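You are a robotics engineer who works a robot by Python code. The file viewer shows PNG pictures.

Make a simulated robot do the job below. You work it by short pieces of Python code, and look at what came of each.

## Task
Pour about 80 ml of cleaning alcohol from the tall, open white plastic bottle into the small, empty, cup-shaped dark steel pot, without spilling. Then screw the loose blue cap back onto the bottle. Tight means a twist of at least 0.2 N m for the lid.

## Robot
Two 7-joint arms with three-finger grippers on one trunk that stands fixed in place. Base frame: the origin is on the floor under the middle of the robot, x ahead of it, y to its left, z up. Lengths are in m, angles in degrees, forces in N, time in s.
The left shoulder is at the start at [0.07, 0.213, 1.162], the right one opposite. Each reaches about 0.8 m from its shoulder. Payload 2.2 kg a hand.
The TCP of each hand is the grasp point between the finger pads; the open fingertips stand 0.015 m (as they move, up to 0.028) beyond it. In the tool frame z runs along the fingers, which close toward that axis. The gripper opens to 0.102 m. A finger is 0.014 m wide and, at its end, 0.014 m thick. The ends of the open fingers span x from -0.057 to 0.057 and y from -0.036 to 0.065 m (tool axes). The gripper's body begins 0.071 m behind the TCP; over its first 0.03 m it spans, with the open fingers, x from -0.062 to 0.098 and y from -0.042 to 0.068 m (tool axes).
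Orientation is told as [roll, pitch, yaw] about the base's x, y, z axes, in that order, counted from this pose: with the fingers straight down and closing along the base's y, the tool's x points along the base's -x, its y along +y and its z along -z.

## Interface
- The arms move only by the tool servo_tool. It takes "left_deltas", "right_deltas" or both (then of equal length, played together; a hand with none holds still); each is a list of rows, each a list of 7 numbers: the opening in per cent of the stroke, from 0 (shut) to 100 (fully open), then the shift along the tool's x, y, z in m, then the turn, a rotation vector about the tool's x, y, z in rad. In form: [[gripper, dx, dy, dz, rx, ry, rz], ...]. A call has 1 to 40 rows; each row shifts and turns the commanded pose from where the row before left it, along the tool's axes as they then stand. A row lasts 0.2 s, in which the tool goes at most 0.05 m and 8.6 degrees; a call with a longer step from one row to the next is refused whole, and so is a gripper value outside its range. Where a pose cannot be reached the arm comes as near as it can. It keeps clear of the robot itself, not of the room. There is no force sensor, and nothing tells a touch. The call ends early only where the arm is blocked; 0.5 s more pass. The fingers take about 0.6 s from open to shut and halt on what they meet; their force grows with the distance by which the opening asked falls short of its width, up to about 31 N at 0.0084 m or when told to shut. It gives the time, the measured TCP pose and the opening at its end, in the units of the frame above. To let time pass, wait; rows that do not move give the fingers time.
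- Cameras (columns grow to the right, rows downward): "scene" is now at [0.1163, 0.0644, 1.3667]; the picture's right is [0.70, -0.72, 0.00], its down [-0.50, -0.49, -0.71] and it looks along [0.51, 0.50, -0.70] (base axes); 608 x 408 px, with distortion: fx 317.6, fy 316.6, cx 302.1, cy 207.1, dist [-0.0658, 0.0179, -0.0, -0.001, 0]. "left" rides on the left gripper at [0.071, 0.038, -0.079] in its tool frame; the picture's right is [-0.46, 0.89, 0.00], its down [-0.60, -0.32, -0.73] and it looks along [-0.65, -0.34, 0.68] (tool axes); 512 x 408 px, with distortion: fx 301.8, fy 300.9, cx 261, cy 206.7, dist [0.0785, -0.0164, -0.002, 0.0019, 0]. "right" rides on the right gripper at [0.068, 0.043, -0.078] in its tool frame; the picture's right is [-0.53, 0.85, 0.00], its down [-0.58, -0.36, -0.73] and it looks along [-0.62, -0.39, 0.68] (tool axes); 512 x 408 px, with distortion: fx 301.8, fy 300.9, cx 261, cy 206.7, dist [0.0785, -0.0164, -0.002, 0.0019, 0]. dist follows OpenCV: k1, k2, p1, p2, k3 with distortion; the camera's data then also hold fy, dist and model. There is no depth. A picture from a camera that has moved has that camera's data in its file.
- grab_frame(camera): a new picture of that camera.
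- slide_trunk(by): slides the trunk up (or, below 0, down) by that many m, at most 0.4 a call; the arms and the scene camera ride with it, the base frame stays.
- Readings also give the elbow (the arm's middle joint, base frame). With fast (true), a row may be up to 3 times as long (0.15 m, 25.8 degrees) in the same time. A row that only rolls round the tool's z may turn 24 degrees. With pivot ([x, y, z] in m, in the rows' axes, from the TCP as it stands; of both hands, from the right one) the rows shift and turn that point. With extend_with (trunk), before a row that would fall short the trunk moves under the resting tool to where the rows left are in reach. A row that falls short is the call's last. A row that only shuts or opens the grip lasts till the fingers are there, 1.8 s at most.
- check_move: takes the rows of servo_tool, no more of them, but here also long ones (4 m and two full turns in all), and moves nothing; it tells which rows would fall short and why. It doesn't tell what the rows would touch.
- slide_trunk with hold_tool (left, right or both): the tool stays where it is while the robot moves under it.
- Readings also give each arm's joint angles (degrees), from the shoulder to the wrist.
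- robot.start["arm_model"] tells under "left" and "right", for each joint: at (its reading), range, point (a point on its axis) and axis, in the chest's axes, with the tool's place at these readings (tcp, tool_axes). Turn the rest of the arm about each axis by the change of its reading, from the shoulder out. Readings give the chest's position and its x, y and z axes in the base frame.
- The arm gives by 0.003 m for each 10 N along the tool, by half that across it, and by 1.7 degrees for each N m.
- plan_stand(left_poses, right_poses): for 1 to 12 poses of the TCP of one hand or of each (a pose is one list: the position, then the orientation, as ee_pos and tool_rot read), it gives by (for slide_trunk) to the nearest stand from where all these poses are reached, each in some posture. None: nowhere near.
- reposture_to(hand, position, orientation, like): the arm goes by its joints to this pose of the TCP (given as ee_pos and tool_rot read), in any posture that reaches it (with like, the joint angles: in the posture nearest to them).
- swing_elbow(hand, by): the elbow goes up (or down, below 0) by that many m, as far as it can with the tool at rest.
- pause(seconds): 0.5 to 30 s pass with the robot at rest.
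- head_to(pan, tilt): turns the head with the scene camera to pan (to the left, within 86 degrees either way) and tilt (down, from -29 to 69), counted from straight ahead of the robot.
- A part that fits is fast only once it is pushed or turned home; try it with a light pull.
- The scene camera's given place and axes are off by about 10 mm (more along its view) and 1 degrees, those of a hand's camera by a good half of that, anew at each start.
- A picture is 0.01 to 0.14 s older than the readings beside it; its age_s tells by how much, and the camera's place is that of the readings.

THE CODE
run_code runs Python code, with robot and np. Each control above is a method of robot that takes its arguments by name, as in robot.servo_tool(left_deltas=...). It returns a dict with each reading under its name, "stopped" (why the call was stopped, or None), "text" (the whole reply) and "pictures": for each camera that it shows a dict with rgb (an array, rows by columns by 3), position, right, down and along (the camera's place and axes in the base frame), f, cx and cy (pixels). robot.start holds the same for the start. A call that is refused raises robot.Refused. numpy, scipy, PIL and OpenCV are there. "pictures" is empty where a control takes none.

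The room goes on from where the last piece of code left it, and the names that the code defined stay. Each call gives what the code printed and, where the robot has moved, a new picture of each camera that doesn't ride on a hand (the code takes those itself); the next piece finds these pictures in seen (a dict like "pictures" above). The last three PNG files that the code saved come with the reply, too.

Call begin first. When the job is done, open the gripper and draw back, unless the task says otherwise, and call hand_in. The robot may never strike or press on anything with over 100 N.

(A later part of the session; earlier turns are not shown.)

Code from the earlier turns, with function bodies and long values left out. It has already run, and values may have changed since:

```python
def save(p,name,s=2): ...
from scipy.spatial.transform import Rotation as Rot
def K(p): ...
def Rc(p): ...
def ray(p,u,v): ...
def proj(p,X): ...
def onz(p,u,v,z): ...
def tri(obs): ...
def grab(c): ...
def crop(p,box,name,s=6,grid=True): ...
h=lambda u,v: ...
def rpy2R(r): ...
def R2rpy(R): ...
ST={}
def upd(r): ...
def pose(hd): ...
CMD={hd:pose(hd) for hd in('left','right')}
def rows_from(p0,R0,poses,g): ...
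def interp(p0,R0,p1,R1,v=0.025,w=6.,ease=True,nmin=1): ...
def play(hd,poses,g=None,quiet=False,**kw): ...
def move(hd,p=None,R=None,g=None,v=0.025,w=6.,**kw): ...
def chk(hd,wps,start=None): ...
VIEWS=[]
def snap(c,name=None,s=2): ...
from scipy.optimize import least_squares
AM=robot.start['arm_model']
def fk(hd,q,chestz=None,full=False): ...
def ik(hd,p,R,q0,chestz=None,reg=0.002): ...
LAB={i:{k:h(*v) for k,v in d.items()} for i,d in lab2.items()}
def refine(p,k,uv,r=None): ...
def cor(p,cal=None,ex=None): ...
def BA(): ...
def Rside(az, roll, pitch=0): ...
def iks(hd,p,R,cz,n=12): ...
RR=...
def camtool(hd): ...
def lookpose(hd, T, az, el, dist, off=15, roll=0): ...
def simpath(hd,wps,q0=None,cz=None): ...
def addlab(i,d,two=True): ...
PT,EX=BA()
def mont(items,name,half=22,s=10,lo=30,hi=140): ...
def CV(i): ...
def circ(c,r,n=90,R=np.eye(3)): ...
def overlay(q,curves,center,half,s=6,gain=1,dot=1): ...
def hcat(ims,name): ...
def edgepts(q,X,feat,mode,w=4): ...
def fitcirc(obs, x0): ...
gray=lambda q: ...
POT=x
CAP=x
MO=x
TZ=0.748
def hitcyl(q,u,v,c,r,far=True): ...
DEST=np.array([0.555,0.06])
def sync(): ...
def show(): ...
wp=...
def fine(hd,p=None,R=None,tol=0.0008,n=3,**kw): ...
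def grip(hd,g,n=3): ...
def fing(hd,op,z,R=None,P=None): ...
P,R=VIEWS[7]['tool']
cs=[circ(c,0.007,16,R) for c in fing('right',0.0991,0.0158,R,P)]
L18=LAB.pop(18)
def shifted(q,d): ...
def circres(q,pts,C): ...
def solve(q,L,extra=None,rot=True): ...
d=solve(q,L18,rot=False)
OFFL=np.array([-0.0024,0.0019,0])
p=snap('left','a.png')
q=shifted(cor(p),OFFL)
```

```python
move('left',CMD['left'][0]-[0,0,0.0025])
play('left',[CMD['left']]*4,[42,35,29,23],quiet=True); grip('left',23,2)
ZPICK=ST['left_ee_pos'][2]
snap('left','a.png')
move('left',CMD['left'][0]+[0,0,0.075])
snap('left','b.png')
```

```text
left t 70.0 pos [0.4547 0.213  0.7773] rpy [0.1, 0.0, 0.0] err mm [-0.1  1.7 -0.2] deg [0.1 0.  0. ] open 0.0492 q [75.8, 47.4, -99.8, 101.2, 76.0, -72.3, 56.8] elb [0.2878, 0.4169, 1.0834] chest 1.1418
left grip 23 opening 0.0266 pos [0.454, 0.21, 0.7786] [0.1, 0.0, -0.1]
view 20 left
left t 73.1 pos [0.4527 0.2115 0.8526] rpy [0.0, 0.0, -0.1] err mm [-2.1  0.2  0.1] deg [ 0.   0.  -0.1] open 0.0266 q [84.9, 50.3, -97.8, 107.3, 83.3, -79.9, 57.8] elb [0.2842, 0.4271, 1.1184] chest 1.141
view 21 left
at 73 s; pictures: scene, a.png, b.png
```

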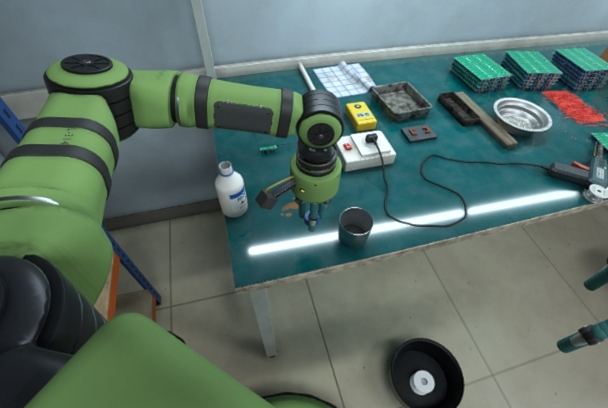

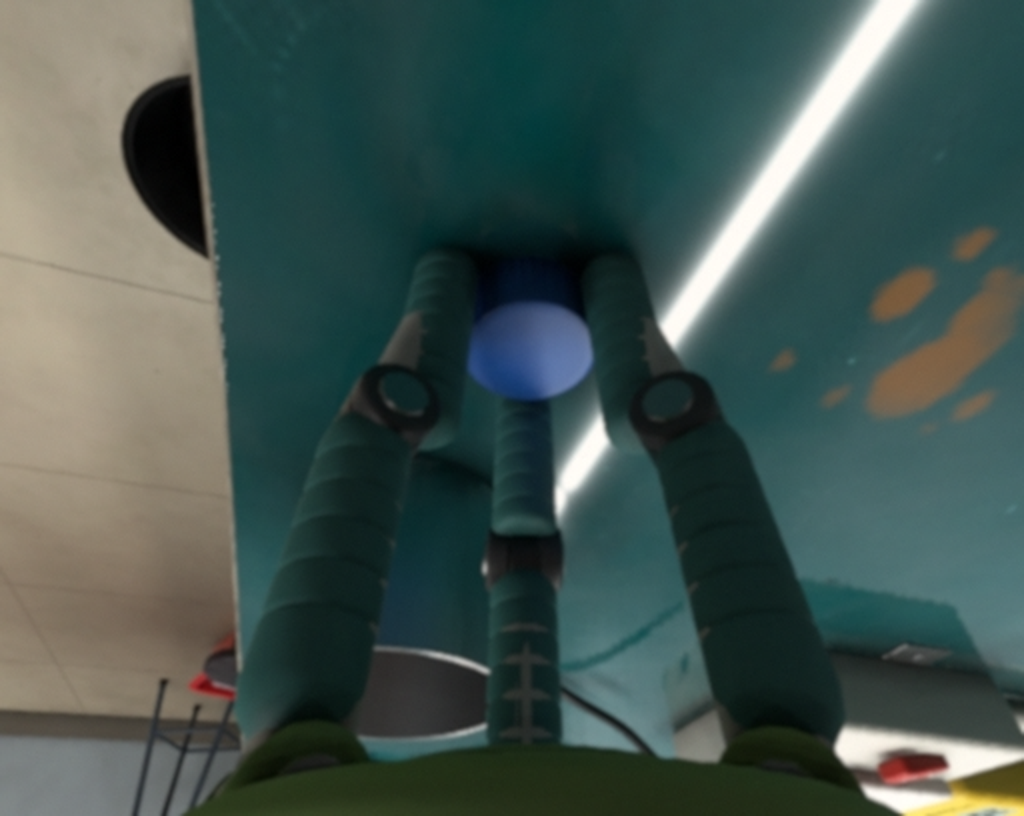

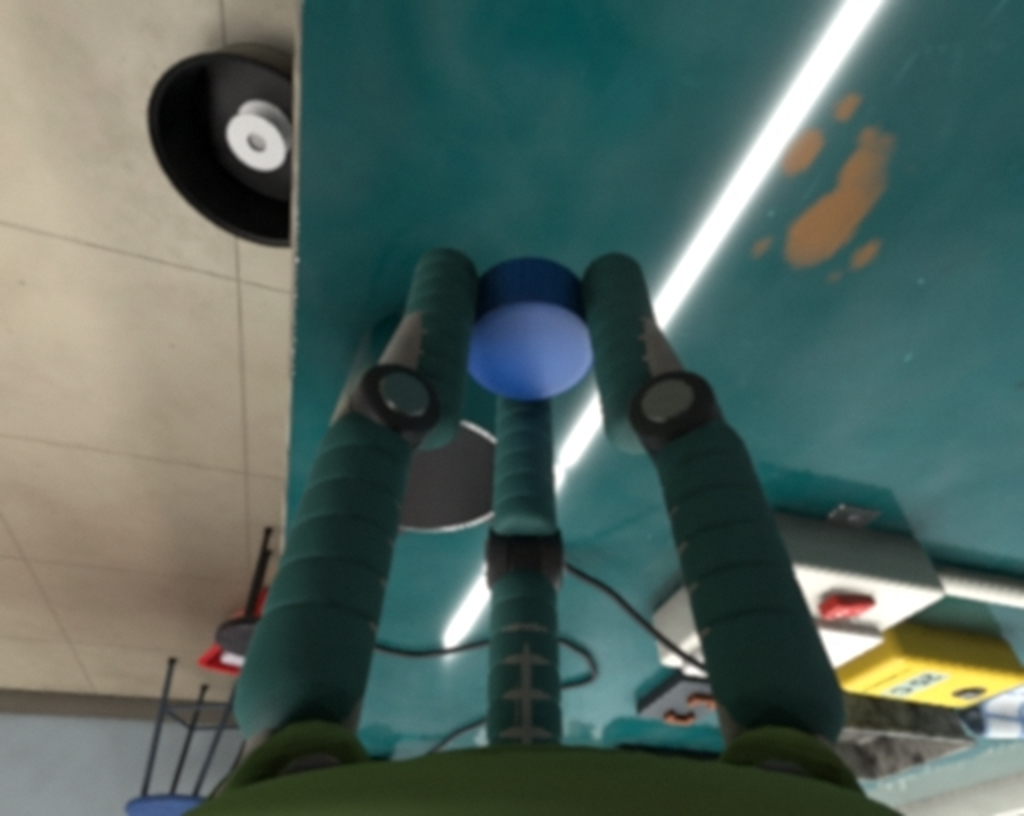

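```python
move('left',[0.455,0.21,0.875],[0,0,30])
move('left',[*DEST,0.875],[0,0,70])
fine('left',[*DEST,0.80],[0,0,70],v=0.015,n=1)
snap('left','a.png')
move('left',[*DEST,0.7785],v=0.006)
snap('left','b.png')
```

```text
left t 74.9 pos [0.4544 0.2099 0.8763] rpy [0.0, -0.1, 29.9] err mm [-0.6 -0.1  1.3] deg [ 0.  -0.1 -0.1] open 0.0266 q [85.7, 50.6, -94.5, 108.0, 84.9, -83.5, 87.7] elb [0.2833, 0.4302, 1.1235] chest 1.141
left t 77.6 pos [0.5542 0.059  0.8758] rpy [-0.1, 0.0, 70.1] err mm [-0.8 -1.   0.8] deg [-0.  -0.1  0.1] open 0.0266 q [84.3, 15.2, -91.2, 68.3, 85.9, -85.5, 123.3] elb [0.3674, 0.2637, 1.1126] chest 1.1445
left t 80.1 pos [0.5542 0.0615 0.8001] err mm [-0.8  1.5  0.1] deg [ 0.1 -0.   0.1] open 0.0266 q [78.1, 13.3, -95.3, 63.6, 83.0, -77.8, 121.5] elb [0.3617, 0.2543, 1.0738]
view 22 left
left t 81.6 pos [0.5538 0.0583 0.7788] rpy [0.0, -0.1, 70.1] err mm [-1.2 -1.7  0.3] deg [ 0.1 -0.   0.1] open 0.0266 q [75.8, 12.0, -95.7, 60.8, 81.8, -76.0, 120.5] elb [0.3585, 0.2485, 1.0654] chest 1.1395
view 23 left
at 82 s; pictures: scene, a.png, b.png
```

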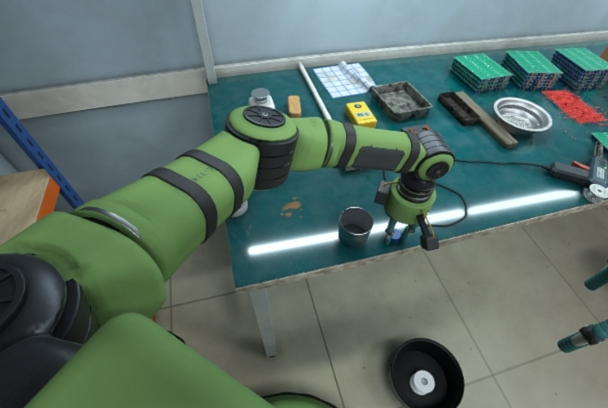

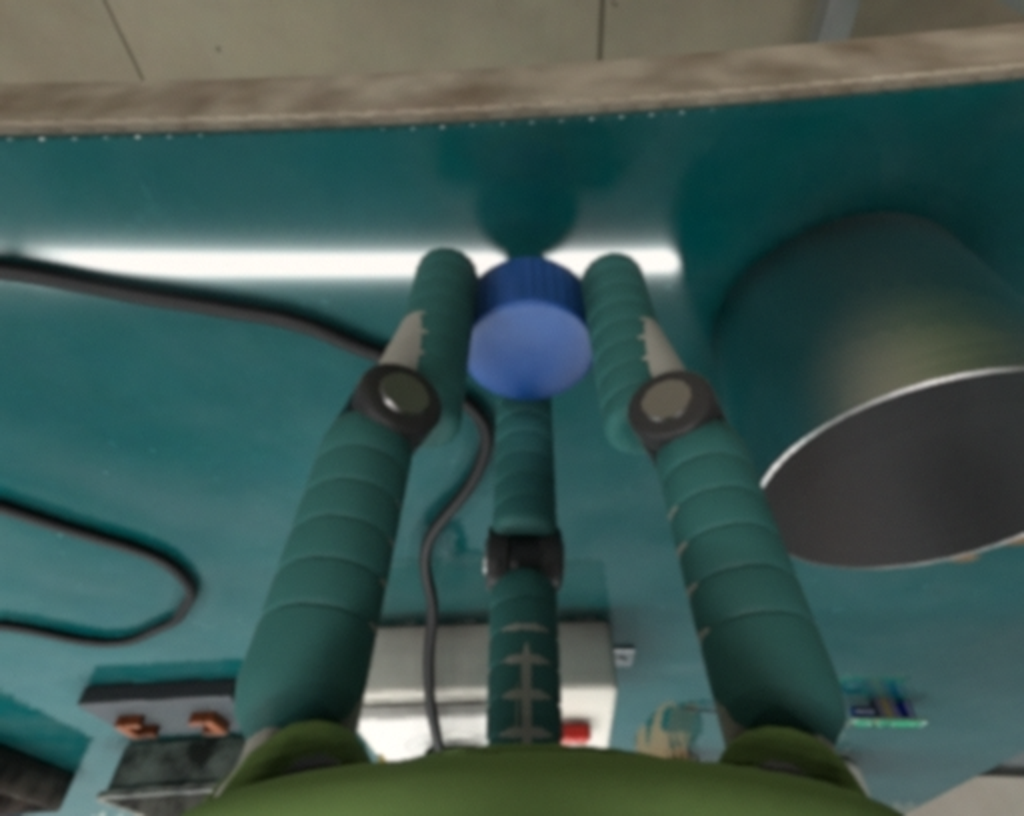

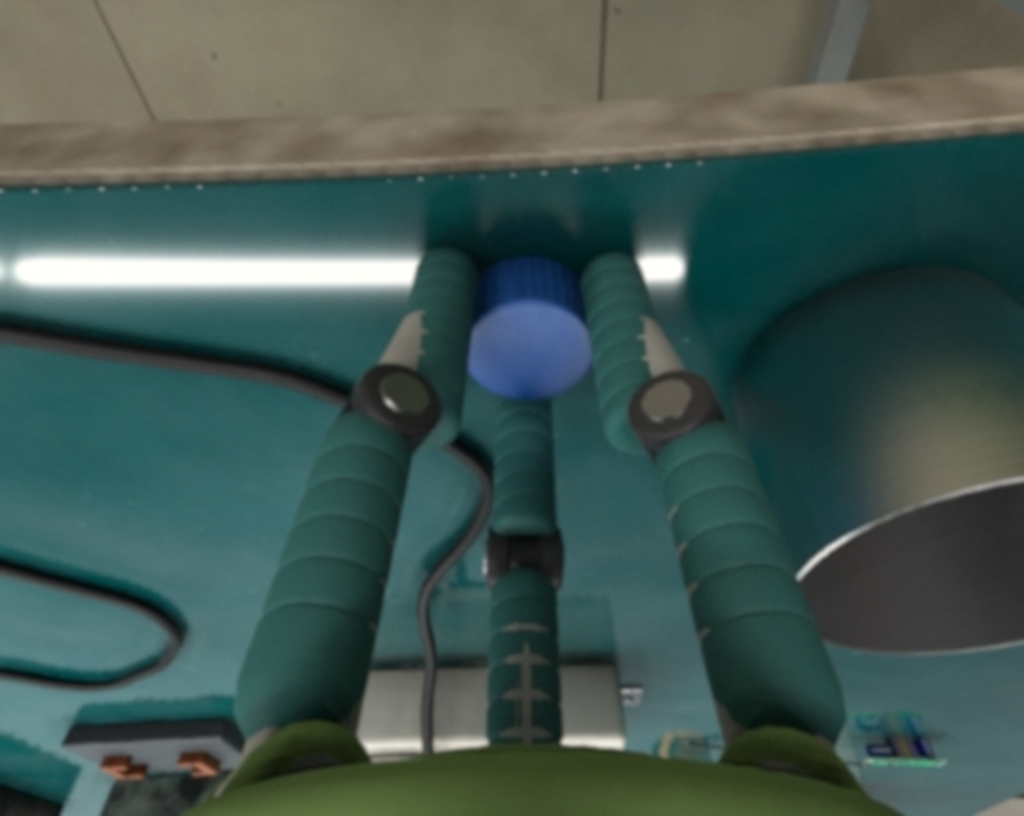

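```python
move('left',[*DEST,0.7777],quiet=True)
play('left',[CMD['left']]*4,[28,33,40,48],quiet=True); grip('left',48,1)
snap('left','a.png')
move('left',[*DEST,0.88])
snap('left','b.png')
move('left',[0.42,0.22,0.96],[0,0,30],g=100)
print(Rside(-10,-120).round(2),R2rpy(Rside(-10,-120)))
```

```text
left grip 48 opening 0.0464 pos [0.5549, 0.0588, 0.7778] [-0.1, 0.2, 69.9]
view 24 left
left t 85.4 pos [0.5548 0.0601 0.8792] rpy [-0.1, 0.2, 70.0] err mm [-0.2  0.1 -0.8] deg [-0.2 -0.   0. ] open 0.0464 q [85.0, 15.7, -91.5, 69.3, 86.4, -85.3, 123.7] elb [0.3664, 0.2673, 1.1139] chest 1.1418
view 25 left
left t 88.3 pos [0.4184 0.2188 0.9591] rpy [-0.1, -0.4, 30.0] err mm [-1.6 -1.2 -0.9] deg [ 0.1 -0.4 -0. ] open 0.0997 q [93.2, 56.6, -88.3, 118.0, 93.3, -93.0, 91.5] elb [0.2597, 0.4494, 1.1547] chest 1.1443
[[ 0.15  0.09  0.98]
 [ 0.85  0.49 -0.17]
 [-0.5   0.87  0.  ]] [  90.  -30. -100.]
at 88 s; pictures: scene, a.png, b.png
```

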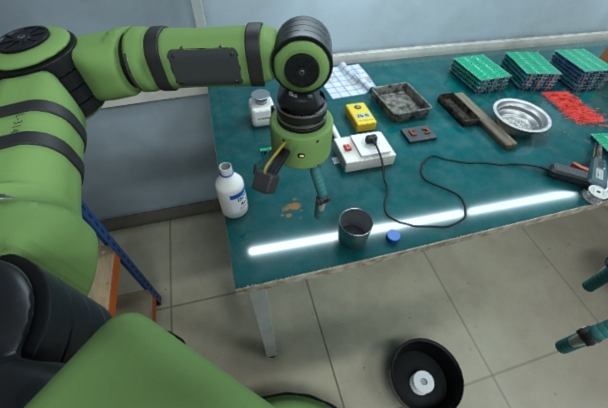

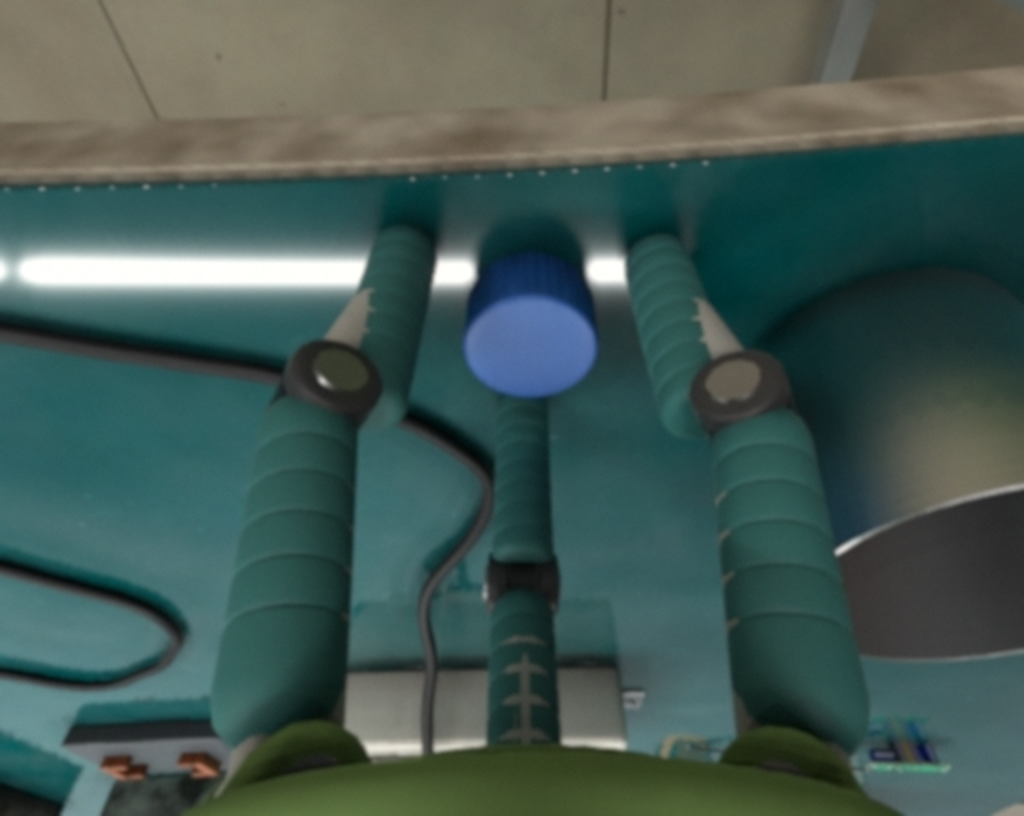

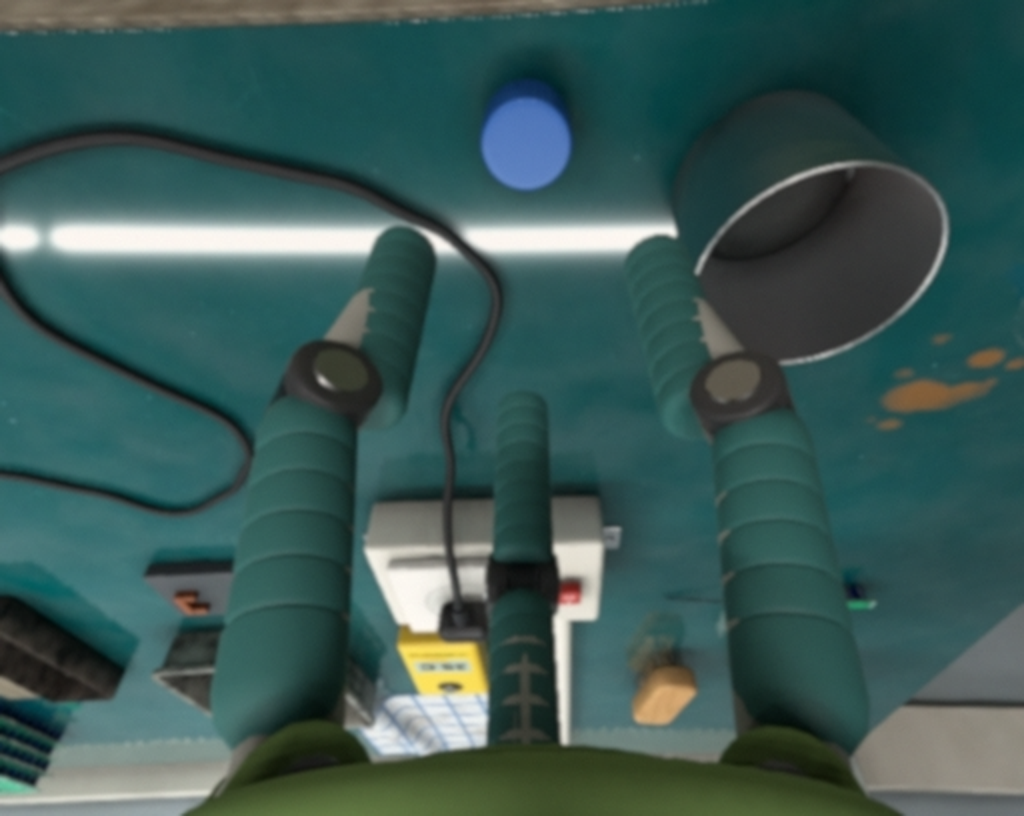

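```python
B0=np.array([MO[0],MO[1]])
def gpose(az,back=0,z=0.803,roll=-120,B=None):
    B=B0 if B is None else B
    a=np.radians(az); f=np.array([np.cos(a),np.sin(a),0]); left=np.array([-np.sin(a),np.cos(a),0])
    return np.array([*B,z])+left*0.0125-f*back,Rside(az,roll)
def ikpref(hd,p,R,q0,cz,elb):
    rg=np.array(AM[hd]['range'],float); q0=np.clip(q0,rg[:,0]+1,rg[:,1]-1)
    def f(q):
        P,RR,pts=fk(hd,q,cz,True); return np.r_[(P-p)*100,Rot.from_matrix(RR@R.T).as_rotvec()*20,(pts[3]-elb)*.3]
    s=least_squares(f,q0,bounds=(rg[:,0],rg[:,1])); return s.x,np.linalg.norm(s.fun[:6])
for cz in(1.14,1.22):
  for az in(-10,-25):
    for back in(0.08,0):
        p,R=gpose(az,back)
        for elb in([0.05,0.25,0.85],[0.05,0.40,0.95],[0.25,0.35,1.1]):
          for q0 in([0,20,20,90,-50,50,10],):
            q,e=ikpref('left',p,R,np.array(q0,float),cz,np.array(elb)); el=fk('left',q,cz,True)[2][3]
            print(cz,az,back,q.round(0),round(e,2),el.round(3),round(el[1]-el[0],2))
```

```text
1.14 -10 0.08 [ -9.  -4.  63.  96. -83.  73.  28.] 0.0 [0.033 0.22  0.839] 0.19
1.14 -10 0.08 [-47.  47.   9.  96.  29.  38. -43.] 0.0 [-0.057  0.438  0.981] 0.5
1.14 -10 0.08 [  30.   -7.  108.   96. -122.  115.   19.] 0.0 [0.215 0.205 0.874] -0.01
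1.14 -10 0 [ -8.   3.  47.  91. -81.  57.  28.] 0.0 [0.048 0.25  0.84 ] 0.2
1.14 -10 0 [-29.  46.   3.  91.  23.  28. -39.] 0.0 [-0.006  0.431  0.944] 0.44
1.14 -10 0 [  49.   -5.  118.   91. -145.  115.    4.] 0.0 [0.29  0.213 0.932] -0.08
1.14 -25 0.08 [ -3.  10.  64.  79. -83.  90.  27.] 0.0 [0.068 0.289 0.847] 0.22
1.14 -25 0.08 [-33.  40.  21.  79. -21.  55.  -1.] 0.0 [-0.029  0.415  0.937] 0.44
1.14 -25 0.08 [  20.    5.   92.   79. -114.  115.   23.] 0.0 [0.173 0.268 0.86 ] 0.09
1.14 -25 0 [ -1.  11.  50.  79. -82.  76.  27.] 0.0 [0.083 0.291 0.847] 0.21
1.14 -25 0 [-21.  44.   8.  79. -16.  45.  -4.] 0.0 [0.019 0.425 0.929] 0.41
1.14 -25 0 [  69.   68. -147.   79.   83.   77.  -55.] 0.0 [0.18  0.487 1.072] 0.31
1.22 -10 0.08 [ -6.  -0.  63.  74. -79.  76.  11.] 0.0 [0.051 0.237 0.919] 0.19
1.22 -10 0.08 [-31.  36.   5.  74.   6.  47. -31.] 0.0 [-0.031  0.391  0.996] 0.42
1.22 -10 0.08 [  32.    1.  121.   74. -136.  115.   -2.] 0.0 [0.217 0.243 0.957] 0.03
1.22 -10 0 [ -4.   5.  47.  69. -72.  61.   8.] 0.0 [0.071 0.261 0.921] 0.19
1.22 -10 0 [-17.  36.  -1.  69.   4.  40. -30.] 0.0 [0.026 0.388 0.976] 0.36
1.22 -10 0 [  49.    7.  137.   69. -164.  111.  -18.] 0.0 [0.279 0.27  1.008] -0.01
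1.22 -25 0.08 [  1.  14.  64.  54. -85.  92.   8.] 0.0 [0.088 0.313 0.934] 0.22
1.22 -25 0.08 [-16.  31.  21.  54. -35.  70.  -5.] 0.0 [0.027 0.379 0.97 ] 0.35
1.22 -25 0.08 [  25.   13.  107.   54. -135.  115.   -1.] 0.0 [0.182 0.306 0.954] 0.12
1.22 -25 0 [  4.  14.  49.  54. -79.  79.   7.] 0.0 [0.109 0.308 0.935] 0.2
1.22 -25 0 [ -7.  34.   5.  54. -25.  59.  -9.] 0.0 [0.067 0.386 0.971] 0.32
1.22 -25 0 [  41.   12.  125.   54. -164.  113.  -13.] 0.0 [0.248 0.3   0.991] 0.05
at 88 s; pictures: none, as the robot has not moved
```

```python
cz=1.30
q0=np.array(ST['left_joint angles'])
for tgt in([0.36,0.38,1.0],[0.40,0.36,1.02]):
    q,e=ikpref('left',np.array(tgt),Rside(-10,-120),np.array([0,20,20,90,-50,50,10.]),cz,np.array([0.08,0.31,1.0]))
    path=[fk('left',q0+(q-q0)*t,cz,True) for t in np.linspace(0,1,11)]
    print(q.round(0),e)
    for P,R,pts in path: print('  tcp',P.round(2),'wrist',pts[5].round(2),'elbow',pts[3].round(2),round(pts[3][1]-pts[3][0],2))
```

```text
[-17. -10.  57. 112. -83.  66.  35.] 0.0001929324530699908
  tcp [0.42 0.22 1.11] wrist [0.42 0.22 1.33] elbow [0.26 0.45 1.31] 0.19
  tcp [0.5  0.13 1.15] wrist [0.42 0.19 1.33] elbow [0.28 0.43 1.28] 0.14
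  tcp [0.55 0.05 1.22] wrist [0.42 0.17 1.34] elbow [0.3  0.4  1.24] 0.1
  tcp [0.58 0.03 1.32] wrist [0.42 0.17 1.34] elbow [0.3  0.38 1.19] 0.08
  tcp [0.59 0.07 1.4 ] wrist [0.43 0.19 1.33] elbow [0.29 0.35 1.14] 0.06
  tcp [0.58 0.15 1.43] wrist [0.43 0.22 1.3 ] elbow [0.27 0.32 1.1 ] 0.06
  tcp [0.55 0.23 1.42] wrist [0.43 0.27 1.25] elbow [0.23 0.3  1.06] 0.07
  tcp [0.52 0.3  1.36] wrist [0.4  0.32 1.19] elbow [0.18 0.27 1.02] 0.09
  tcp [0.49 0.33 1.27] wrist [0.35 0.36 1.11] elbow [0.12 0.24 1.  ] 0.12
  tcp [0.45 0.36 1.15] wrist [0.26 0.4  1.05] elbow [0.06 0.21 1.  ] 0.15
  tcp [0.36 0.38 1.  ] wrist [0.15 0.42 1.  ] elbow [-0.    0.18  1.01] 0.18
[-22.  -3.  42. 116. -84.  49.  40.] 0.00016706648827728108
  tcp [0.42 0.22 1.11] wrist [0.42 0.22 1.33] elbow [0.26 0.45 1.31] 0.19
  tcp [0.49 0.14 1.13] wrist [0.42 0.19 1.32] elbow [0.28 0.43 1.28] 0.15
  tcp [0.55 0.07 1.18] wrist [0.42 0.17 1.32] elbow [0.29 0.41 1.23] 0.11
  tcp [0.58 0.04 1.25] wrist [0.42 0.17 1.31] elbow [0.29 0.39 1.19] 0.09
  tcp [0.59 0.06 1.32] wrist [0.42 0.18 1.29] elbow [0.28 0.36 1.14] 0.08
  tcp [0.59 0.11 1.36] wrist [0.42 0.2  1.27] elbow [0.25 0.34 1.09] 0.09
  tcp [0.57 0.18 1.36] wrist [0.41 0.24 1.23] elbow [0.21 0.32 1.05] 0.11
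  tcp [0.55 0.25 1.32] wrist [0.39 0.28 1.17] elbow [0.16 0.29 1.02] 0.13
  tcp [0.52 0.29 1.25] wrist [0.35 0.32 1.12] elbow [0.1  0.27 1.  ] 0.17
  tcp [0.48 0.33 1.15] wrist [0.28 0.36 1.06] elbow [0.04 0.24 1.  ] 0.2
  tcp [0.4  0.36 1.02] wrist [0.19 0.4  1.02] elbow [-0.02  0.22  1.01] 0.24
at 88 s; pictures: none, as the robot has not moved
```

```python
X,e=tri([(CV(14),*h(370,433)),(CV(15),*h(674,144)),(CV(10),*h(578,179)),(CV(3),*h(680,233))]); X[2]=2*TZ-X[2]; print('lamp end',X.round(3),e)
cz=1.30
W=[q0,np.array([45,25,-35,105,80,0,80.]),np.array([10,15,10,105,-60,10,40.]),np.array([-10,10,25,105,-70,35,25.])]
for a,b in zip(W[:-1],W[1:]):
    for t in np.linspace(0,1,6)[1:]:
        P,R,pts=fk('left',a+(b-a)*t,cz,True); print('  tcp',P.round(2),'wrist',pts[5].round(2),'elbow',pts[3].round(2),round(pts[3][1]-pts[3][0],2))
    print(R2rpy(R).round(0))
```

```text
lamp end [0.687 0.609 1.451] [0.008, 0.0227, 0.0365, 0.0159]
  tcp [0.46 0.11 1.13] wrist [0.43 0.19 1.32] elbow [0.28 0.43 1.28] 0.14
  tcp [0.49 0.02 1.18] wrist [0.44 0.17 1.32] elbow [0.3  0.4  1.25] 0.1
  tcp [ 0.52 -0.04  1.25] wrist [0.45 0.16 1.3 ] elbow [0.31 0.38 1.2 ] 0.07
  tcp [ 0.55 -0.03  1.33] wrist [0.45 0.16 1.29] elbow [0.3  0.35 1.16] 0.05
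  tcp [0.58 0.03 1.38] wrist [0.46 0.16 1.26] elbow [0.28 0.33 1.12] 0.04
[-125.   15.   32.]
  tcp [0.6  0.09 1.37] wrist [0.46 0.19 1.24] elbow [0.26 0.32 1.09] 0.06
  tcp [0.6  0.15 1.36] wrist [0.46 0.22 1.22] elbow [0.24 0.31 1.07] 0.07
  tcp [0.61 0.2  1.33] wrist [0.45 0.26 1.19] elbow [0.21 0.31 1.05] 0.1
  tcp [0.6  0.26 1.28] wrist [0.43 0.29 1.16] elbow [0.18 0.3  1.03] 0.12
  tcp [0.59 0.32 1.23] wrist [0.41 0.33 1.12] elbow [0.15 0.3  1.02] 0.15
[ 131.  -42. -126.]
  tcp [0.58 0.32 1.19] wrist [0.39 0.34 1.1 ] elbow [0.13 0.29 1.01] 0.16
  tcp [0.56 0.32 1.16] wrist [0.37 0.35 1.08] elbow [0.11 0.29 1.01] 0.18
  tcp [0.55 0.33 1.13] wrist [0.35 0.36 1.06] elbow [0.09 0.29 1.01] 0.2
  tcp [0.53 0.33 1.1 ] wrist [0.33 0.37 1.04] elbow [0.07 0.28 1.  ] 0.22
  tcp [0.5  0.33 1.07] wrist [0.3  0.39 1.02] elbow [0.04 0.28 1.01] 0.23
[ 103.  -24. -110.]
at 88 s; pictures: none, as the robot has not moved
```

```python
upd(robot.slide_trunk(by=0.12)); sync()
def goq(hd,q):
    P,R=fk(hd,q); r=upd(robot.reposture_to(hand=hd,position=[float(x) for x in P],orientation=[float(x) for x in R2rpy(R)],like=[float(x) for x in q])); sync()
    print(r['stopped'],hd,ST[hd+'_ee_pos'],ST[hd+'_tool_rot'],ST[hd+'_joint angles'],ST[hd+'_elbow'],ST['clock'])
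W=[np.array([55,40,-45,100,50,-35,75.]),np.array([15,22,5,100,-30,10,45.]),np.array([-10,12,25,102,-65,35,25.])]
a=np.array(ST['left_joint angles'])
for b in W:
    for t in np.linspace(0,1,4)[1:]:
        P,R,pts=fk('left',a+(b-a)*t,None,True); print('  tcp',P.round(2),'wrist',pts[5].round(2),'elbow',pts[3].round(2),round(pts[3][1]-pts[3][0],2))
    a=b
```

```text
tcp [0.52 0.14 1.1 ] wrist [0.44 0.21 1.28] elbow [0.28 0.43 1.24] 0.15
  tcp [0.6  0.1  1.14] wrist [0.47 0.21 1.27] elbow [0.29 0.41 1.19] 0.12
  tcp [0.66 0.11 1.2 ] wrist [0.49 0.23 1.24] elbow [0.28 0.39 1.14] 0.11
  tcp [0.67 0.16 1.25] wrist [0.48 0.25 1.21] elbow [0.26 0.37 1.09] 0.11
  tcp [0.65 0.24 1.26] wrist [0.47 0.29 1.16] elbow [0.22 0.35 1.04] 0.13
  tcp [0.61 0.32 1.21] wrist [0.43 0.34 1.1 ] elbow [0.17 0.33 1.  ] 0.16
  tcp [0.58 0.33 1.16] wrist [0.4  0.36 1.05] elbow [0.13 0.32 0.98] 0.18
  tcp [0.55 0.34 1.09] wrist [0.35 0.38 1.01] elbow [0.09 0.3  0.97] 0.21
  tcp [0.51 0.35 1.02] wrist [0.3  0.4  0.98] elbow [0.04 0.29 0.97] 0.24
at 90 s; pictures: scene
```

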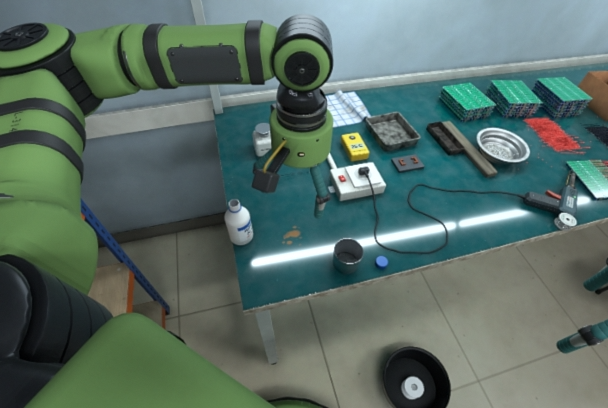

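```python
W[2]=np.array([-12,14,25,110,-65,35,25.])
print(fk('left',W[2])[0])
for b in W: goq('left',b)
pp,RR=gpose(-10,0.085,z=1.0)
wp=[(pp,RR),gpose(-10,0.085,z=0.85)]
simpath('left',wp); print(chk('left',wp))
```

```text
[0.49115593 0.3292534  1.06957656]
None left [0.6587, 0.1074, 1.1951] [-77.3, -29.4, 48.4] [72.1, 47.8, -69.8, 99.9, 44.2, -23.9, 95.4] [0.2835, 0.4176, 1.1987] 92.6
Traceback (most recent call last):
  File "code34", line 4, in <module>
    for b in W: goq('left',b)
                ~~~^^^^^^^^^^
  File "code33", line 4, in goq
    P,R=fk(hd,q); r=upd(robot.reposture_to(hand=hd,position=[float(x) for x in P],orientation=[float(x) for x in R2rpy(R)],like=[float(x) for x in q])); sync()
                        ~~~~~~~~~~~~~~~~~~^^^^^^^^^^^^^^^^^^^^^^^^^^^^^^^^^^^^^^^^^^^^^^^^^^^^^^^^^^^^^^^^^^^^^^^^^^^^^^^^^^^^^^^^^^^^^^^^^^^^^^^^^^^^
Refused: it found no way there; nothing moved
at 93 s; pictures: scene
```

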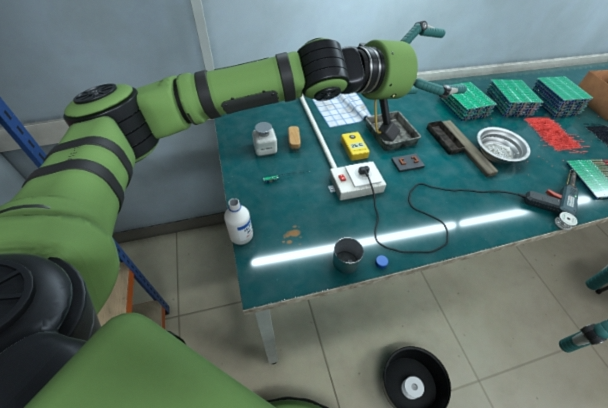

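```python
print(pose('left')[1].round(2))
for wp in ([([0.55,0.28,1.1],Rside(-10,-120))],[([0.58,0.2,1.1],Rside(-30,-120)),([0.50,0.33,1.05],Rside(-20,-120))]):
    simpath('left',wp); print(chk('left',wp))
r=upd(robot.swing_elbow(hand='left',by=-0.2)); sync(); show()
```

```text
[[-0.58  0.15  0.8 ]
 [-0.65  0.5  -0.57]
 [-0.49 -0.85 -0.19]]
[ 55.  76. -85. 123. -45. -44.  59.] maxerr 0.0 elbow [0.154 0.499 1.203] max y-x 0.345
every row is in reach
[ 39.  64. -59. 112. -54. -15.  61.] maxerr 0.0 elbow [0.177 0.475 1.149] max y-x 0.298
[ 17.  85. -57. 114. -88. -36.  98.] maxerr 0.0 elbow [0.1   0.511 1.213] max y-x 0.412
every row is in reach
left [0.6584, 0.1072, 1.1953] [-77.5, -29.2, 48.4] 0.0997 [39.2, 11.2, -7.6, 99.9, 44.7, -60.8, 43.1] [0.2811, 0.2686, 1.0503]
right [0.3811, -0.2007, 1.1198] [-0.4, -0.1, 45.0] 0.0991 [98.1, 56.5, -84.7, 125.2, -79.6, 97.3, -155.4] [0.259, -0.4467, 1.2918]
chest [0.0006, 0.001, 1.263] t 94.9
at 95 s; pictures: scene
```

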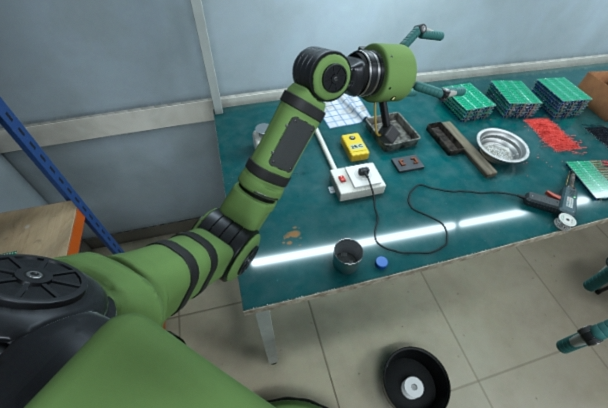

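```python
tgt=np.array([0.50,0.33,1.07])
q,e=ikpref('left',tgt,Rside(-15,-120),np.array([-12,14,25,110,-65,35,25.]),None,np.array([0.04,0.29,0.97])); print(q.round(0),e)
a=np.array(ST['left_joint angles'])
for t in np.linspace(0,1,6)[1:]:
    P,R,pts=fk('left',a+(q-a)*t,None,True); print('  tcp',P.round(2),'wrist',pts[5].round(2),'elbow',pts[3].round(2),round(pts[3][1]-pts[3][0],2))
try: goq('left',q)
except robot.Refused as ex: print('refused',ex)
```

```text
[  -9.   13.   28.  120. -106.   42.   72.] 1.0421154329603295e-05
  tcp [0.68 0.25 1.2 ] wrist [0.46 0.26 1.19] elbow [0.24 0.27 1.02] 0.03
  tcp [0.63 0.34 1.22] wrist [0.43 0.3  1.15] elbow [0.2  0.28 1.  ] 0.08
  tcp [0.57 0.36 1.23] wrist [0.39 0.33 1.11] elbow [0.15 0.28 0.98] 0.13
  tcp [0.53 0.33 1.19] wrist [0.34 0.36 1.09] elbow [0.1  0.29 0.97] 0.19
  tcp [0.5  0.33 1.07] wrist [0.29 0.39 1.07] elbow [0.05 0.29 0.97] 0.25
None left [0.4994, 0.329, 1.0688] [90.1, -30.1, -104.8] [-24.8, 58.7, 4.0, 119.8, -65.5, -9.6, 59.6] [0.032, 0.4713, 1.1091] 98.1
at 98 s; pictures: scene
```

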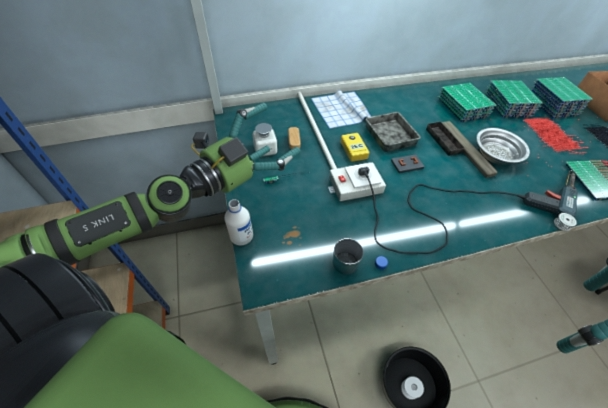

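```python
upd(robot.head_to(pan=86,tilt=35)); snap('scene','a.png')
r=upd(robot.swing_elbow(hand='left',by=-0.14)); sync(); show(); print(r['stopped'])
snap('scene','b.png')
```

```text
view 26 scene
left [0.4995, 0.3291, 1.0688] [89.9, -30.1, -104.7] 0.0997 [-22.4, 46.7, 10.1, 119.8, 45.1, -5.3, -58.0] [0.0181, 0.4349, 1.0643]
right [0.3811, -0.201, 1.1197] [-0.4, -0.1, 45.0] 0.0991 [98.2, 56.5, -84.6, 125.2, -79.5, 97.4, -155.4] [0.2576, -0.4468, 1.2905]
chest [0.0006, 0.0007, 1.2625] t 102.5
None
view 27 scene
at 103 s; pictures: scene, a.png, b.png
```

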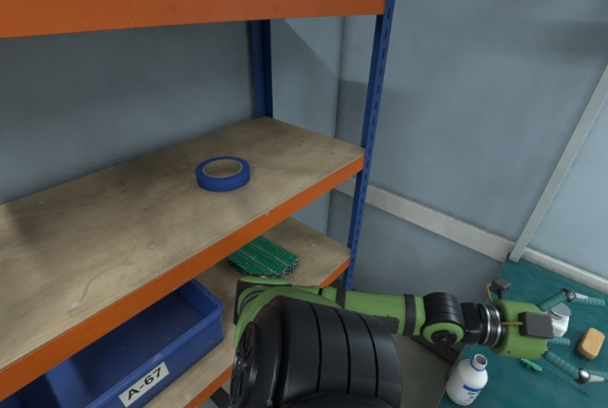

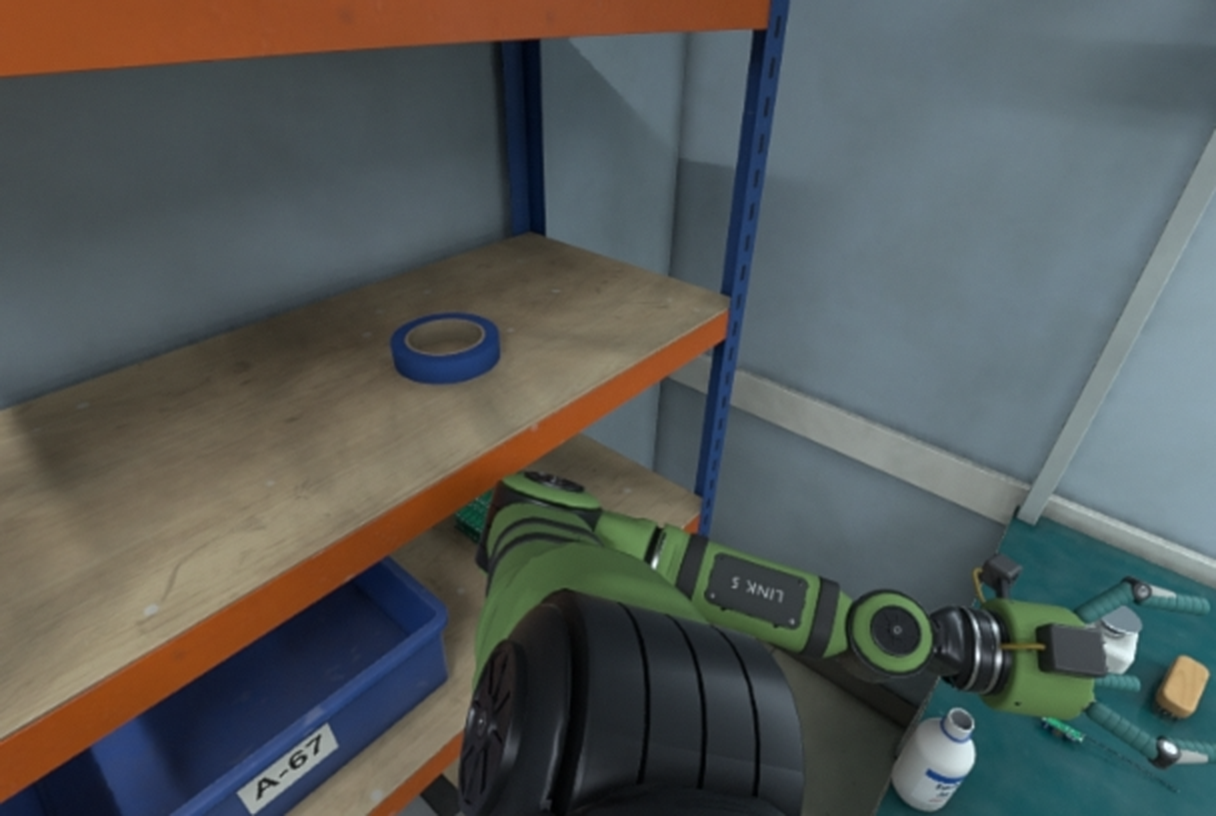

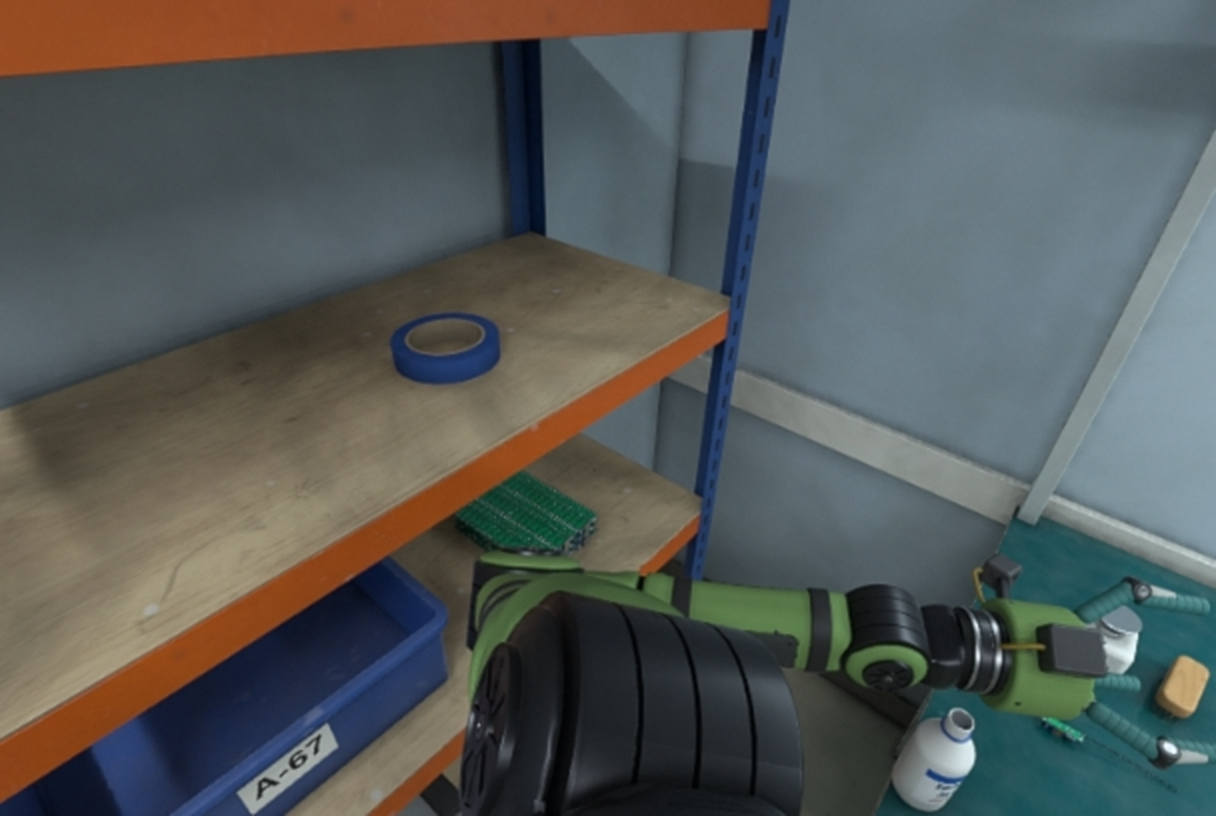

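```python
def jpath(hd,q1,n):
    q0=np.array(ST[hd+'_joint angles']); P0,R0=fk(hd,q0); Pc,Rc_=CMD[hd]; out=[]
    for t in np.linspace(0,1,n+1)[1:]:
        P,R=fk(hd,q0+(np.array(q1)-q0)*t); out.append((Pc+P-P0,R@R0.T@Rc_))
    return out
q1=np.array(ST['left_joint angles']); q1[5]=18
ps=jpath('left',q1,8); print(ps[-1][0].round(3),R2rpy(ps[-1][1]).round(0))
play('left',ps)
```

```text
[0.482 0.331 1.153] [ 116.  -27. -118.]
left t 104.7 pos [0.4814 0.331  1.1545] rpy [116.4, -27.0, -118.5] err mm [-0.5  0.3  1.3] deg [ 0.2 -0.2 -0.1] open 0.0997 q [-23.1, 48.9, 9.1, 119.8, 50.4, 19.9, -62.5] elb [0.0213, 0.4441, 1.0703] chest 1.2619
at 105 s; pictures: scene
```

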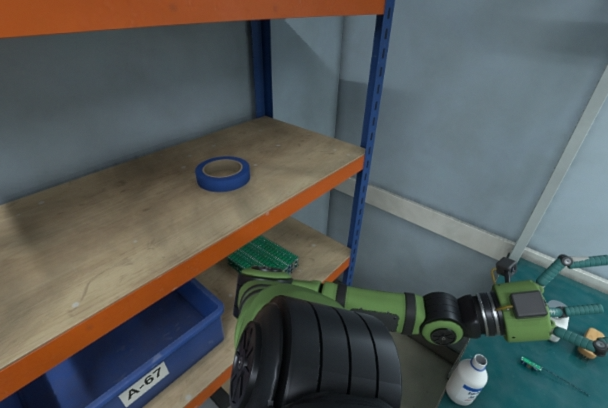

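```python
def swing_sim(hd,p,R,q,zs,cz=None):
    rg=np.array(AM[hd]['range'],float); q=np.array(q,float)
    for z in zs:
        def f(x):
            P,RR,pts=fk(hd,x,cz,True); return np.r_[(P-p)*100,Rot.from_matrix(RR@R.T).as_rotvec()*20,(pts[3][2]-z)*20,(x-q)*.0005]
        q=least_squares(f,q,bounds=(rg[:,0],rg[:,1])).x; el=fk(hd,q,cz,True)[2][3]; print(q.round(0),el.round(3),round(el[1]-el[0],3))
    return q
q=swing_sim('left',*fk('left',ST['left_joint angles']),ST['left_joint angles'],np.arange(1.06,0.96,-0.015))
simpath('left',[([0.48,0.33,1.10],Rside(-30,-120,-10)),([0.46,0.35,1.02],Rside(-20,-120))],q0=q)
```

```text
[-22.  46.  11. 120.  42.  17. -55.] [0.018 0.433 1.06 ] 0.415
[-21.  42.  13. 120.  26.  15. -41.] [0.016 0.418 1.045] 0.402
[-20.  37.  15. 120.   5.  14. -22.] [0.017 0.401 1.03 ] 0.384
[-18.  32.  17. 120. -20.  14.   1.] [0.019 0.381 1.015] 0.363
[-16.  27.  20. 120. -41.  17.  20.] [0.023 0.358 1.   ] 0.335
[-13.  21.  23. 120. -58.  23.  33.] [0.032 0.33  0.985] 0.298
[ -9.  12.  28. 120. -71.  32.  43.] [0.049 0.292 0.97 ] 0.243
[-12.  24.  28. 111. -67.  45.  48.] maxerr 0.0 elbow [0.04  0.351 0.993] max y-x 0.31
[-21.  21.  28. 112. -76.  37.  48.] maxerr 0.0 elbow [-0.005  0.334  0.994] max y-x 0.339
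at 105 s; pictures: none, as the robot has not moved
```

```python
r=upd(robot.swing_elbow(hand='left',by=-0.10)); sync(); show()
if ST['left_elbow'][2]<1.0:
    move('left',[0.48,0.33,1.10],Rside(-30,-120,-10))
    move('left',[0.46,0.35,1.02],Rside(-20,-120))
upd(robot.head_to(pan=45,tilt=58))
```

```text
left [0.4812, 0.3314, 1.155] [116.4, -26.9, -118.5] 0.0997 [-10.2, 14.5, 26.9, 119.8, -68.1, 29.4, 40.9] [0.0439, 0.304, 0.9759]
right [0.381, -0.2007, 1.1198] [-0.4, -0.1, 45.0] 0.0991 [98.2, 56.5, -84.6, 125.2, -79.5, 97.3, -155.4] [0.2576, -0.4468, 1.2905]
chest [-0.0003, 0.0005, 1.2621] t 107.5
left t 109.0 pos [0.4802 0.3298 1.0997] rpy [101.4, -29.7, -125.6] err mm [ 0.2 -0.2 -0.3] deg [-0.1  0.2  0.1] open 0.0997 q [-12.6, 26.2, 26.9, 111.2, -64.9, 42.8, 46.8] elb [0.037, 0.3584, 0.9984] chest 1.262
left t 110.5 pos [0.4607 0.3484 1.0174] rpy [90.2, -30.2, -110.4] err mm [ 0.7 -1.6 -2.6] deg [-0.2 -0.1 -0.3] open 0.0997 q [-22.1, 23.2, 26.1, 111.7, -72.8, 34.6, 45.5] elb [-0.0065, 0.3436, 1.0001] chest 1.262
at 112 s; pictures: scene
```

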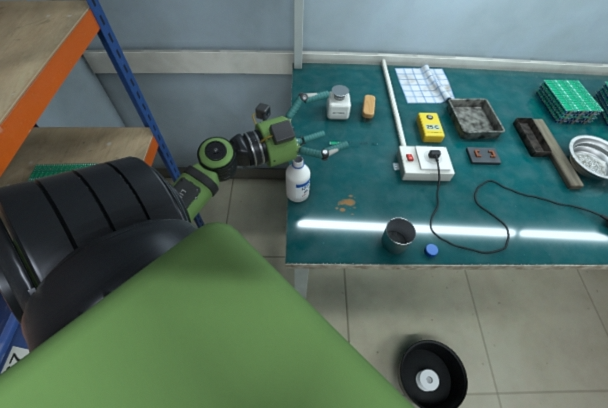

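```python
AZ=-15
wp=[gpose(AZ,0.04,z=0.99),gpose(AZ,0.085,z=0.95),gpose(AZ,0.085,z=0.87),gpose(AZ,0.085,z=0.815),gpose(AZ,0.0,z=0.805)]
simpath('left',wp); print(chk('left',wp))
def elbow_ok(lim=0.36):
    e=ST['left_elbow']
    if e[1]-e[0]>lim:
        r=upd(robot.swing_elbow(hand='left',by=-0.03)); print('swung',ST['left_elbow'],ST['left_joint angles'])
upd(robot.swing_elbow(hand='left',by=-0.025)); print(ST['left_elbow'],ST['left_joint angles'])
for w in wp[:3]:
    move('left',*w); elbow_ok()
snap('left','a.png')
```

```text
[-26.  19.  39. 103. -62.  46.  34.] maxerr 0.0 elbow [-0.032  0.329  1.001] max y-x 0.36
[-28.  15.  44.  96. -57.  55.  24.] maxerr 0.0 elbow [-0.045  0.309  0.999] max y-x 0.357
[-20.  13.  42.  77. -56.  63.   9.] maxerr 0.0 elbow [-0.009  0.301  0.983] max y-x 0.332
[-13.  15.  42.  58. -55.  70.  -2.] maxerr 0.0 elbow [0.027 0.309 0.978] max y-x 0.296
[ -1.  15.  37.  48. -59.  65.  -5.] maxerr 0.0 elbow [0.09  0.309 0.975] max y-x 0.263
every row is in reach
[0.0154, 0.2965, 0.9777] [-16.2, 13.4, 32.8, 111.8, -83.4, 46.5, 49.6]
left t 114.7 pos [0.4086 0.428  0.9884] rpy [89.9, -30.0, -105.2] err mm [ 1.1 -0.5 -1.6] deg [ 0.   0.1 -0.2] open 0.0997 q [-19.7, 13.0, 44.8, 102.8, -71.9, 54.2, 38.3] elb [-0.0089, 0.3007, 0.9825] chest 1.2623
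left t 116.0 pos [0.3647 0.4402 0.9478] rpy [90.0, -30.0, -105.2] err mm [ 0.7  0.1 -2.2] deg [-0.   0.  -0.2] open 0.0997 q [-22.5, 10.2, 48.9, 95.9, -65.6, 61.3, 27.8] elb [-0.0263, 0.2895, 0.9855] chest 1.2623
left t 117.6 pos [0.363  0.44   0.8682] rpy [90.0, -30.0, -105.3] err mm [-1.  -0.1 -1.8] deg [-0.   0.  -0.3] open 0.0997 q [-16.0, 9.9, 48.5, 76.0, -63.9, 68.5, 12.0] elb [0.005, 0.2844, 0.9722] chest 1.2617
view 28 left
at 118 s; pictures: scene, a.png
```

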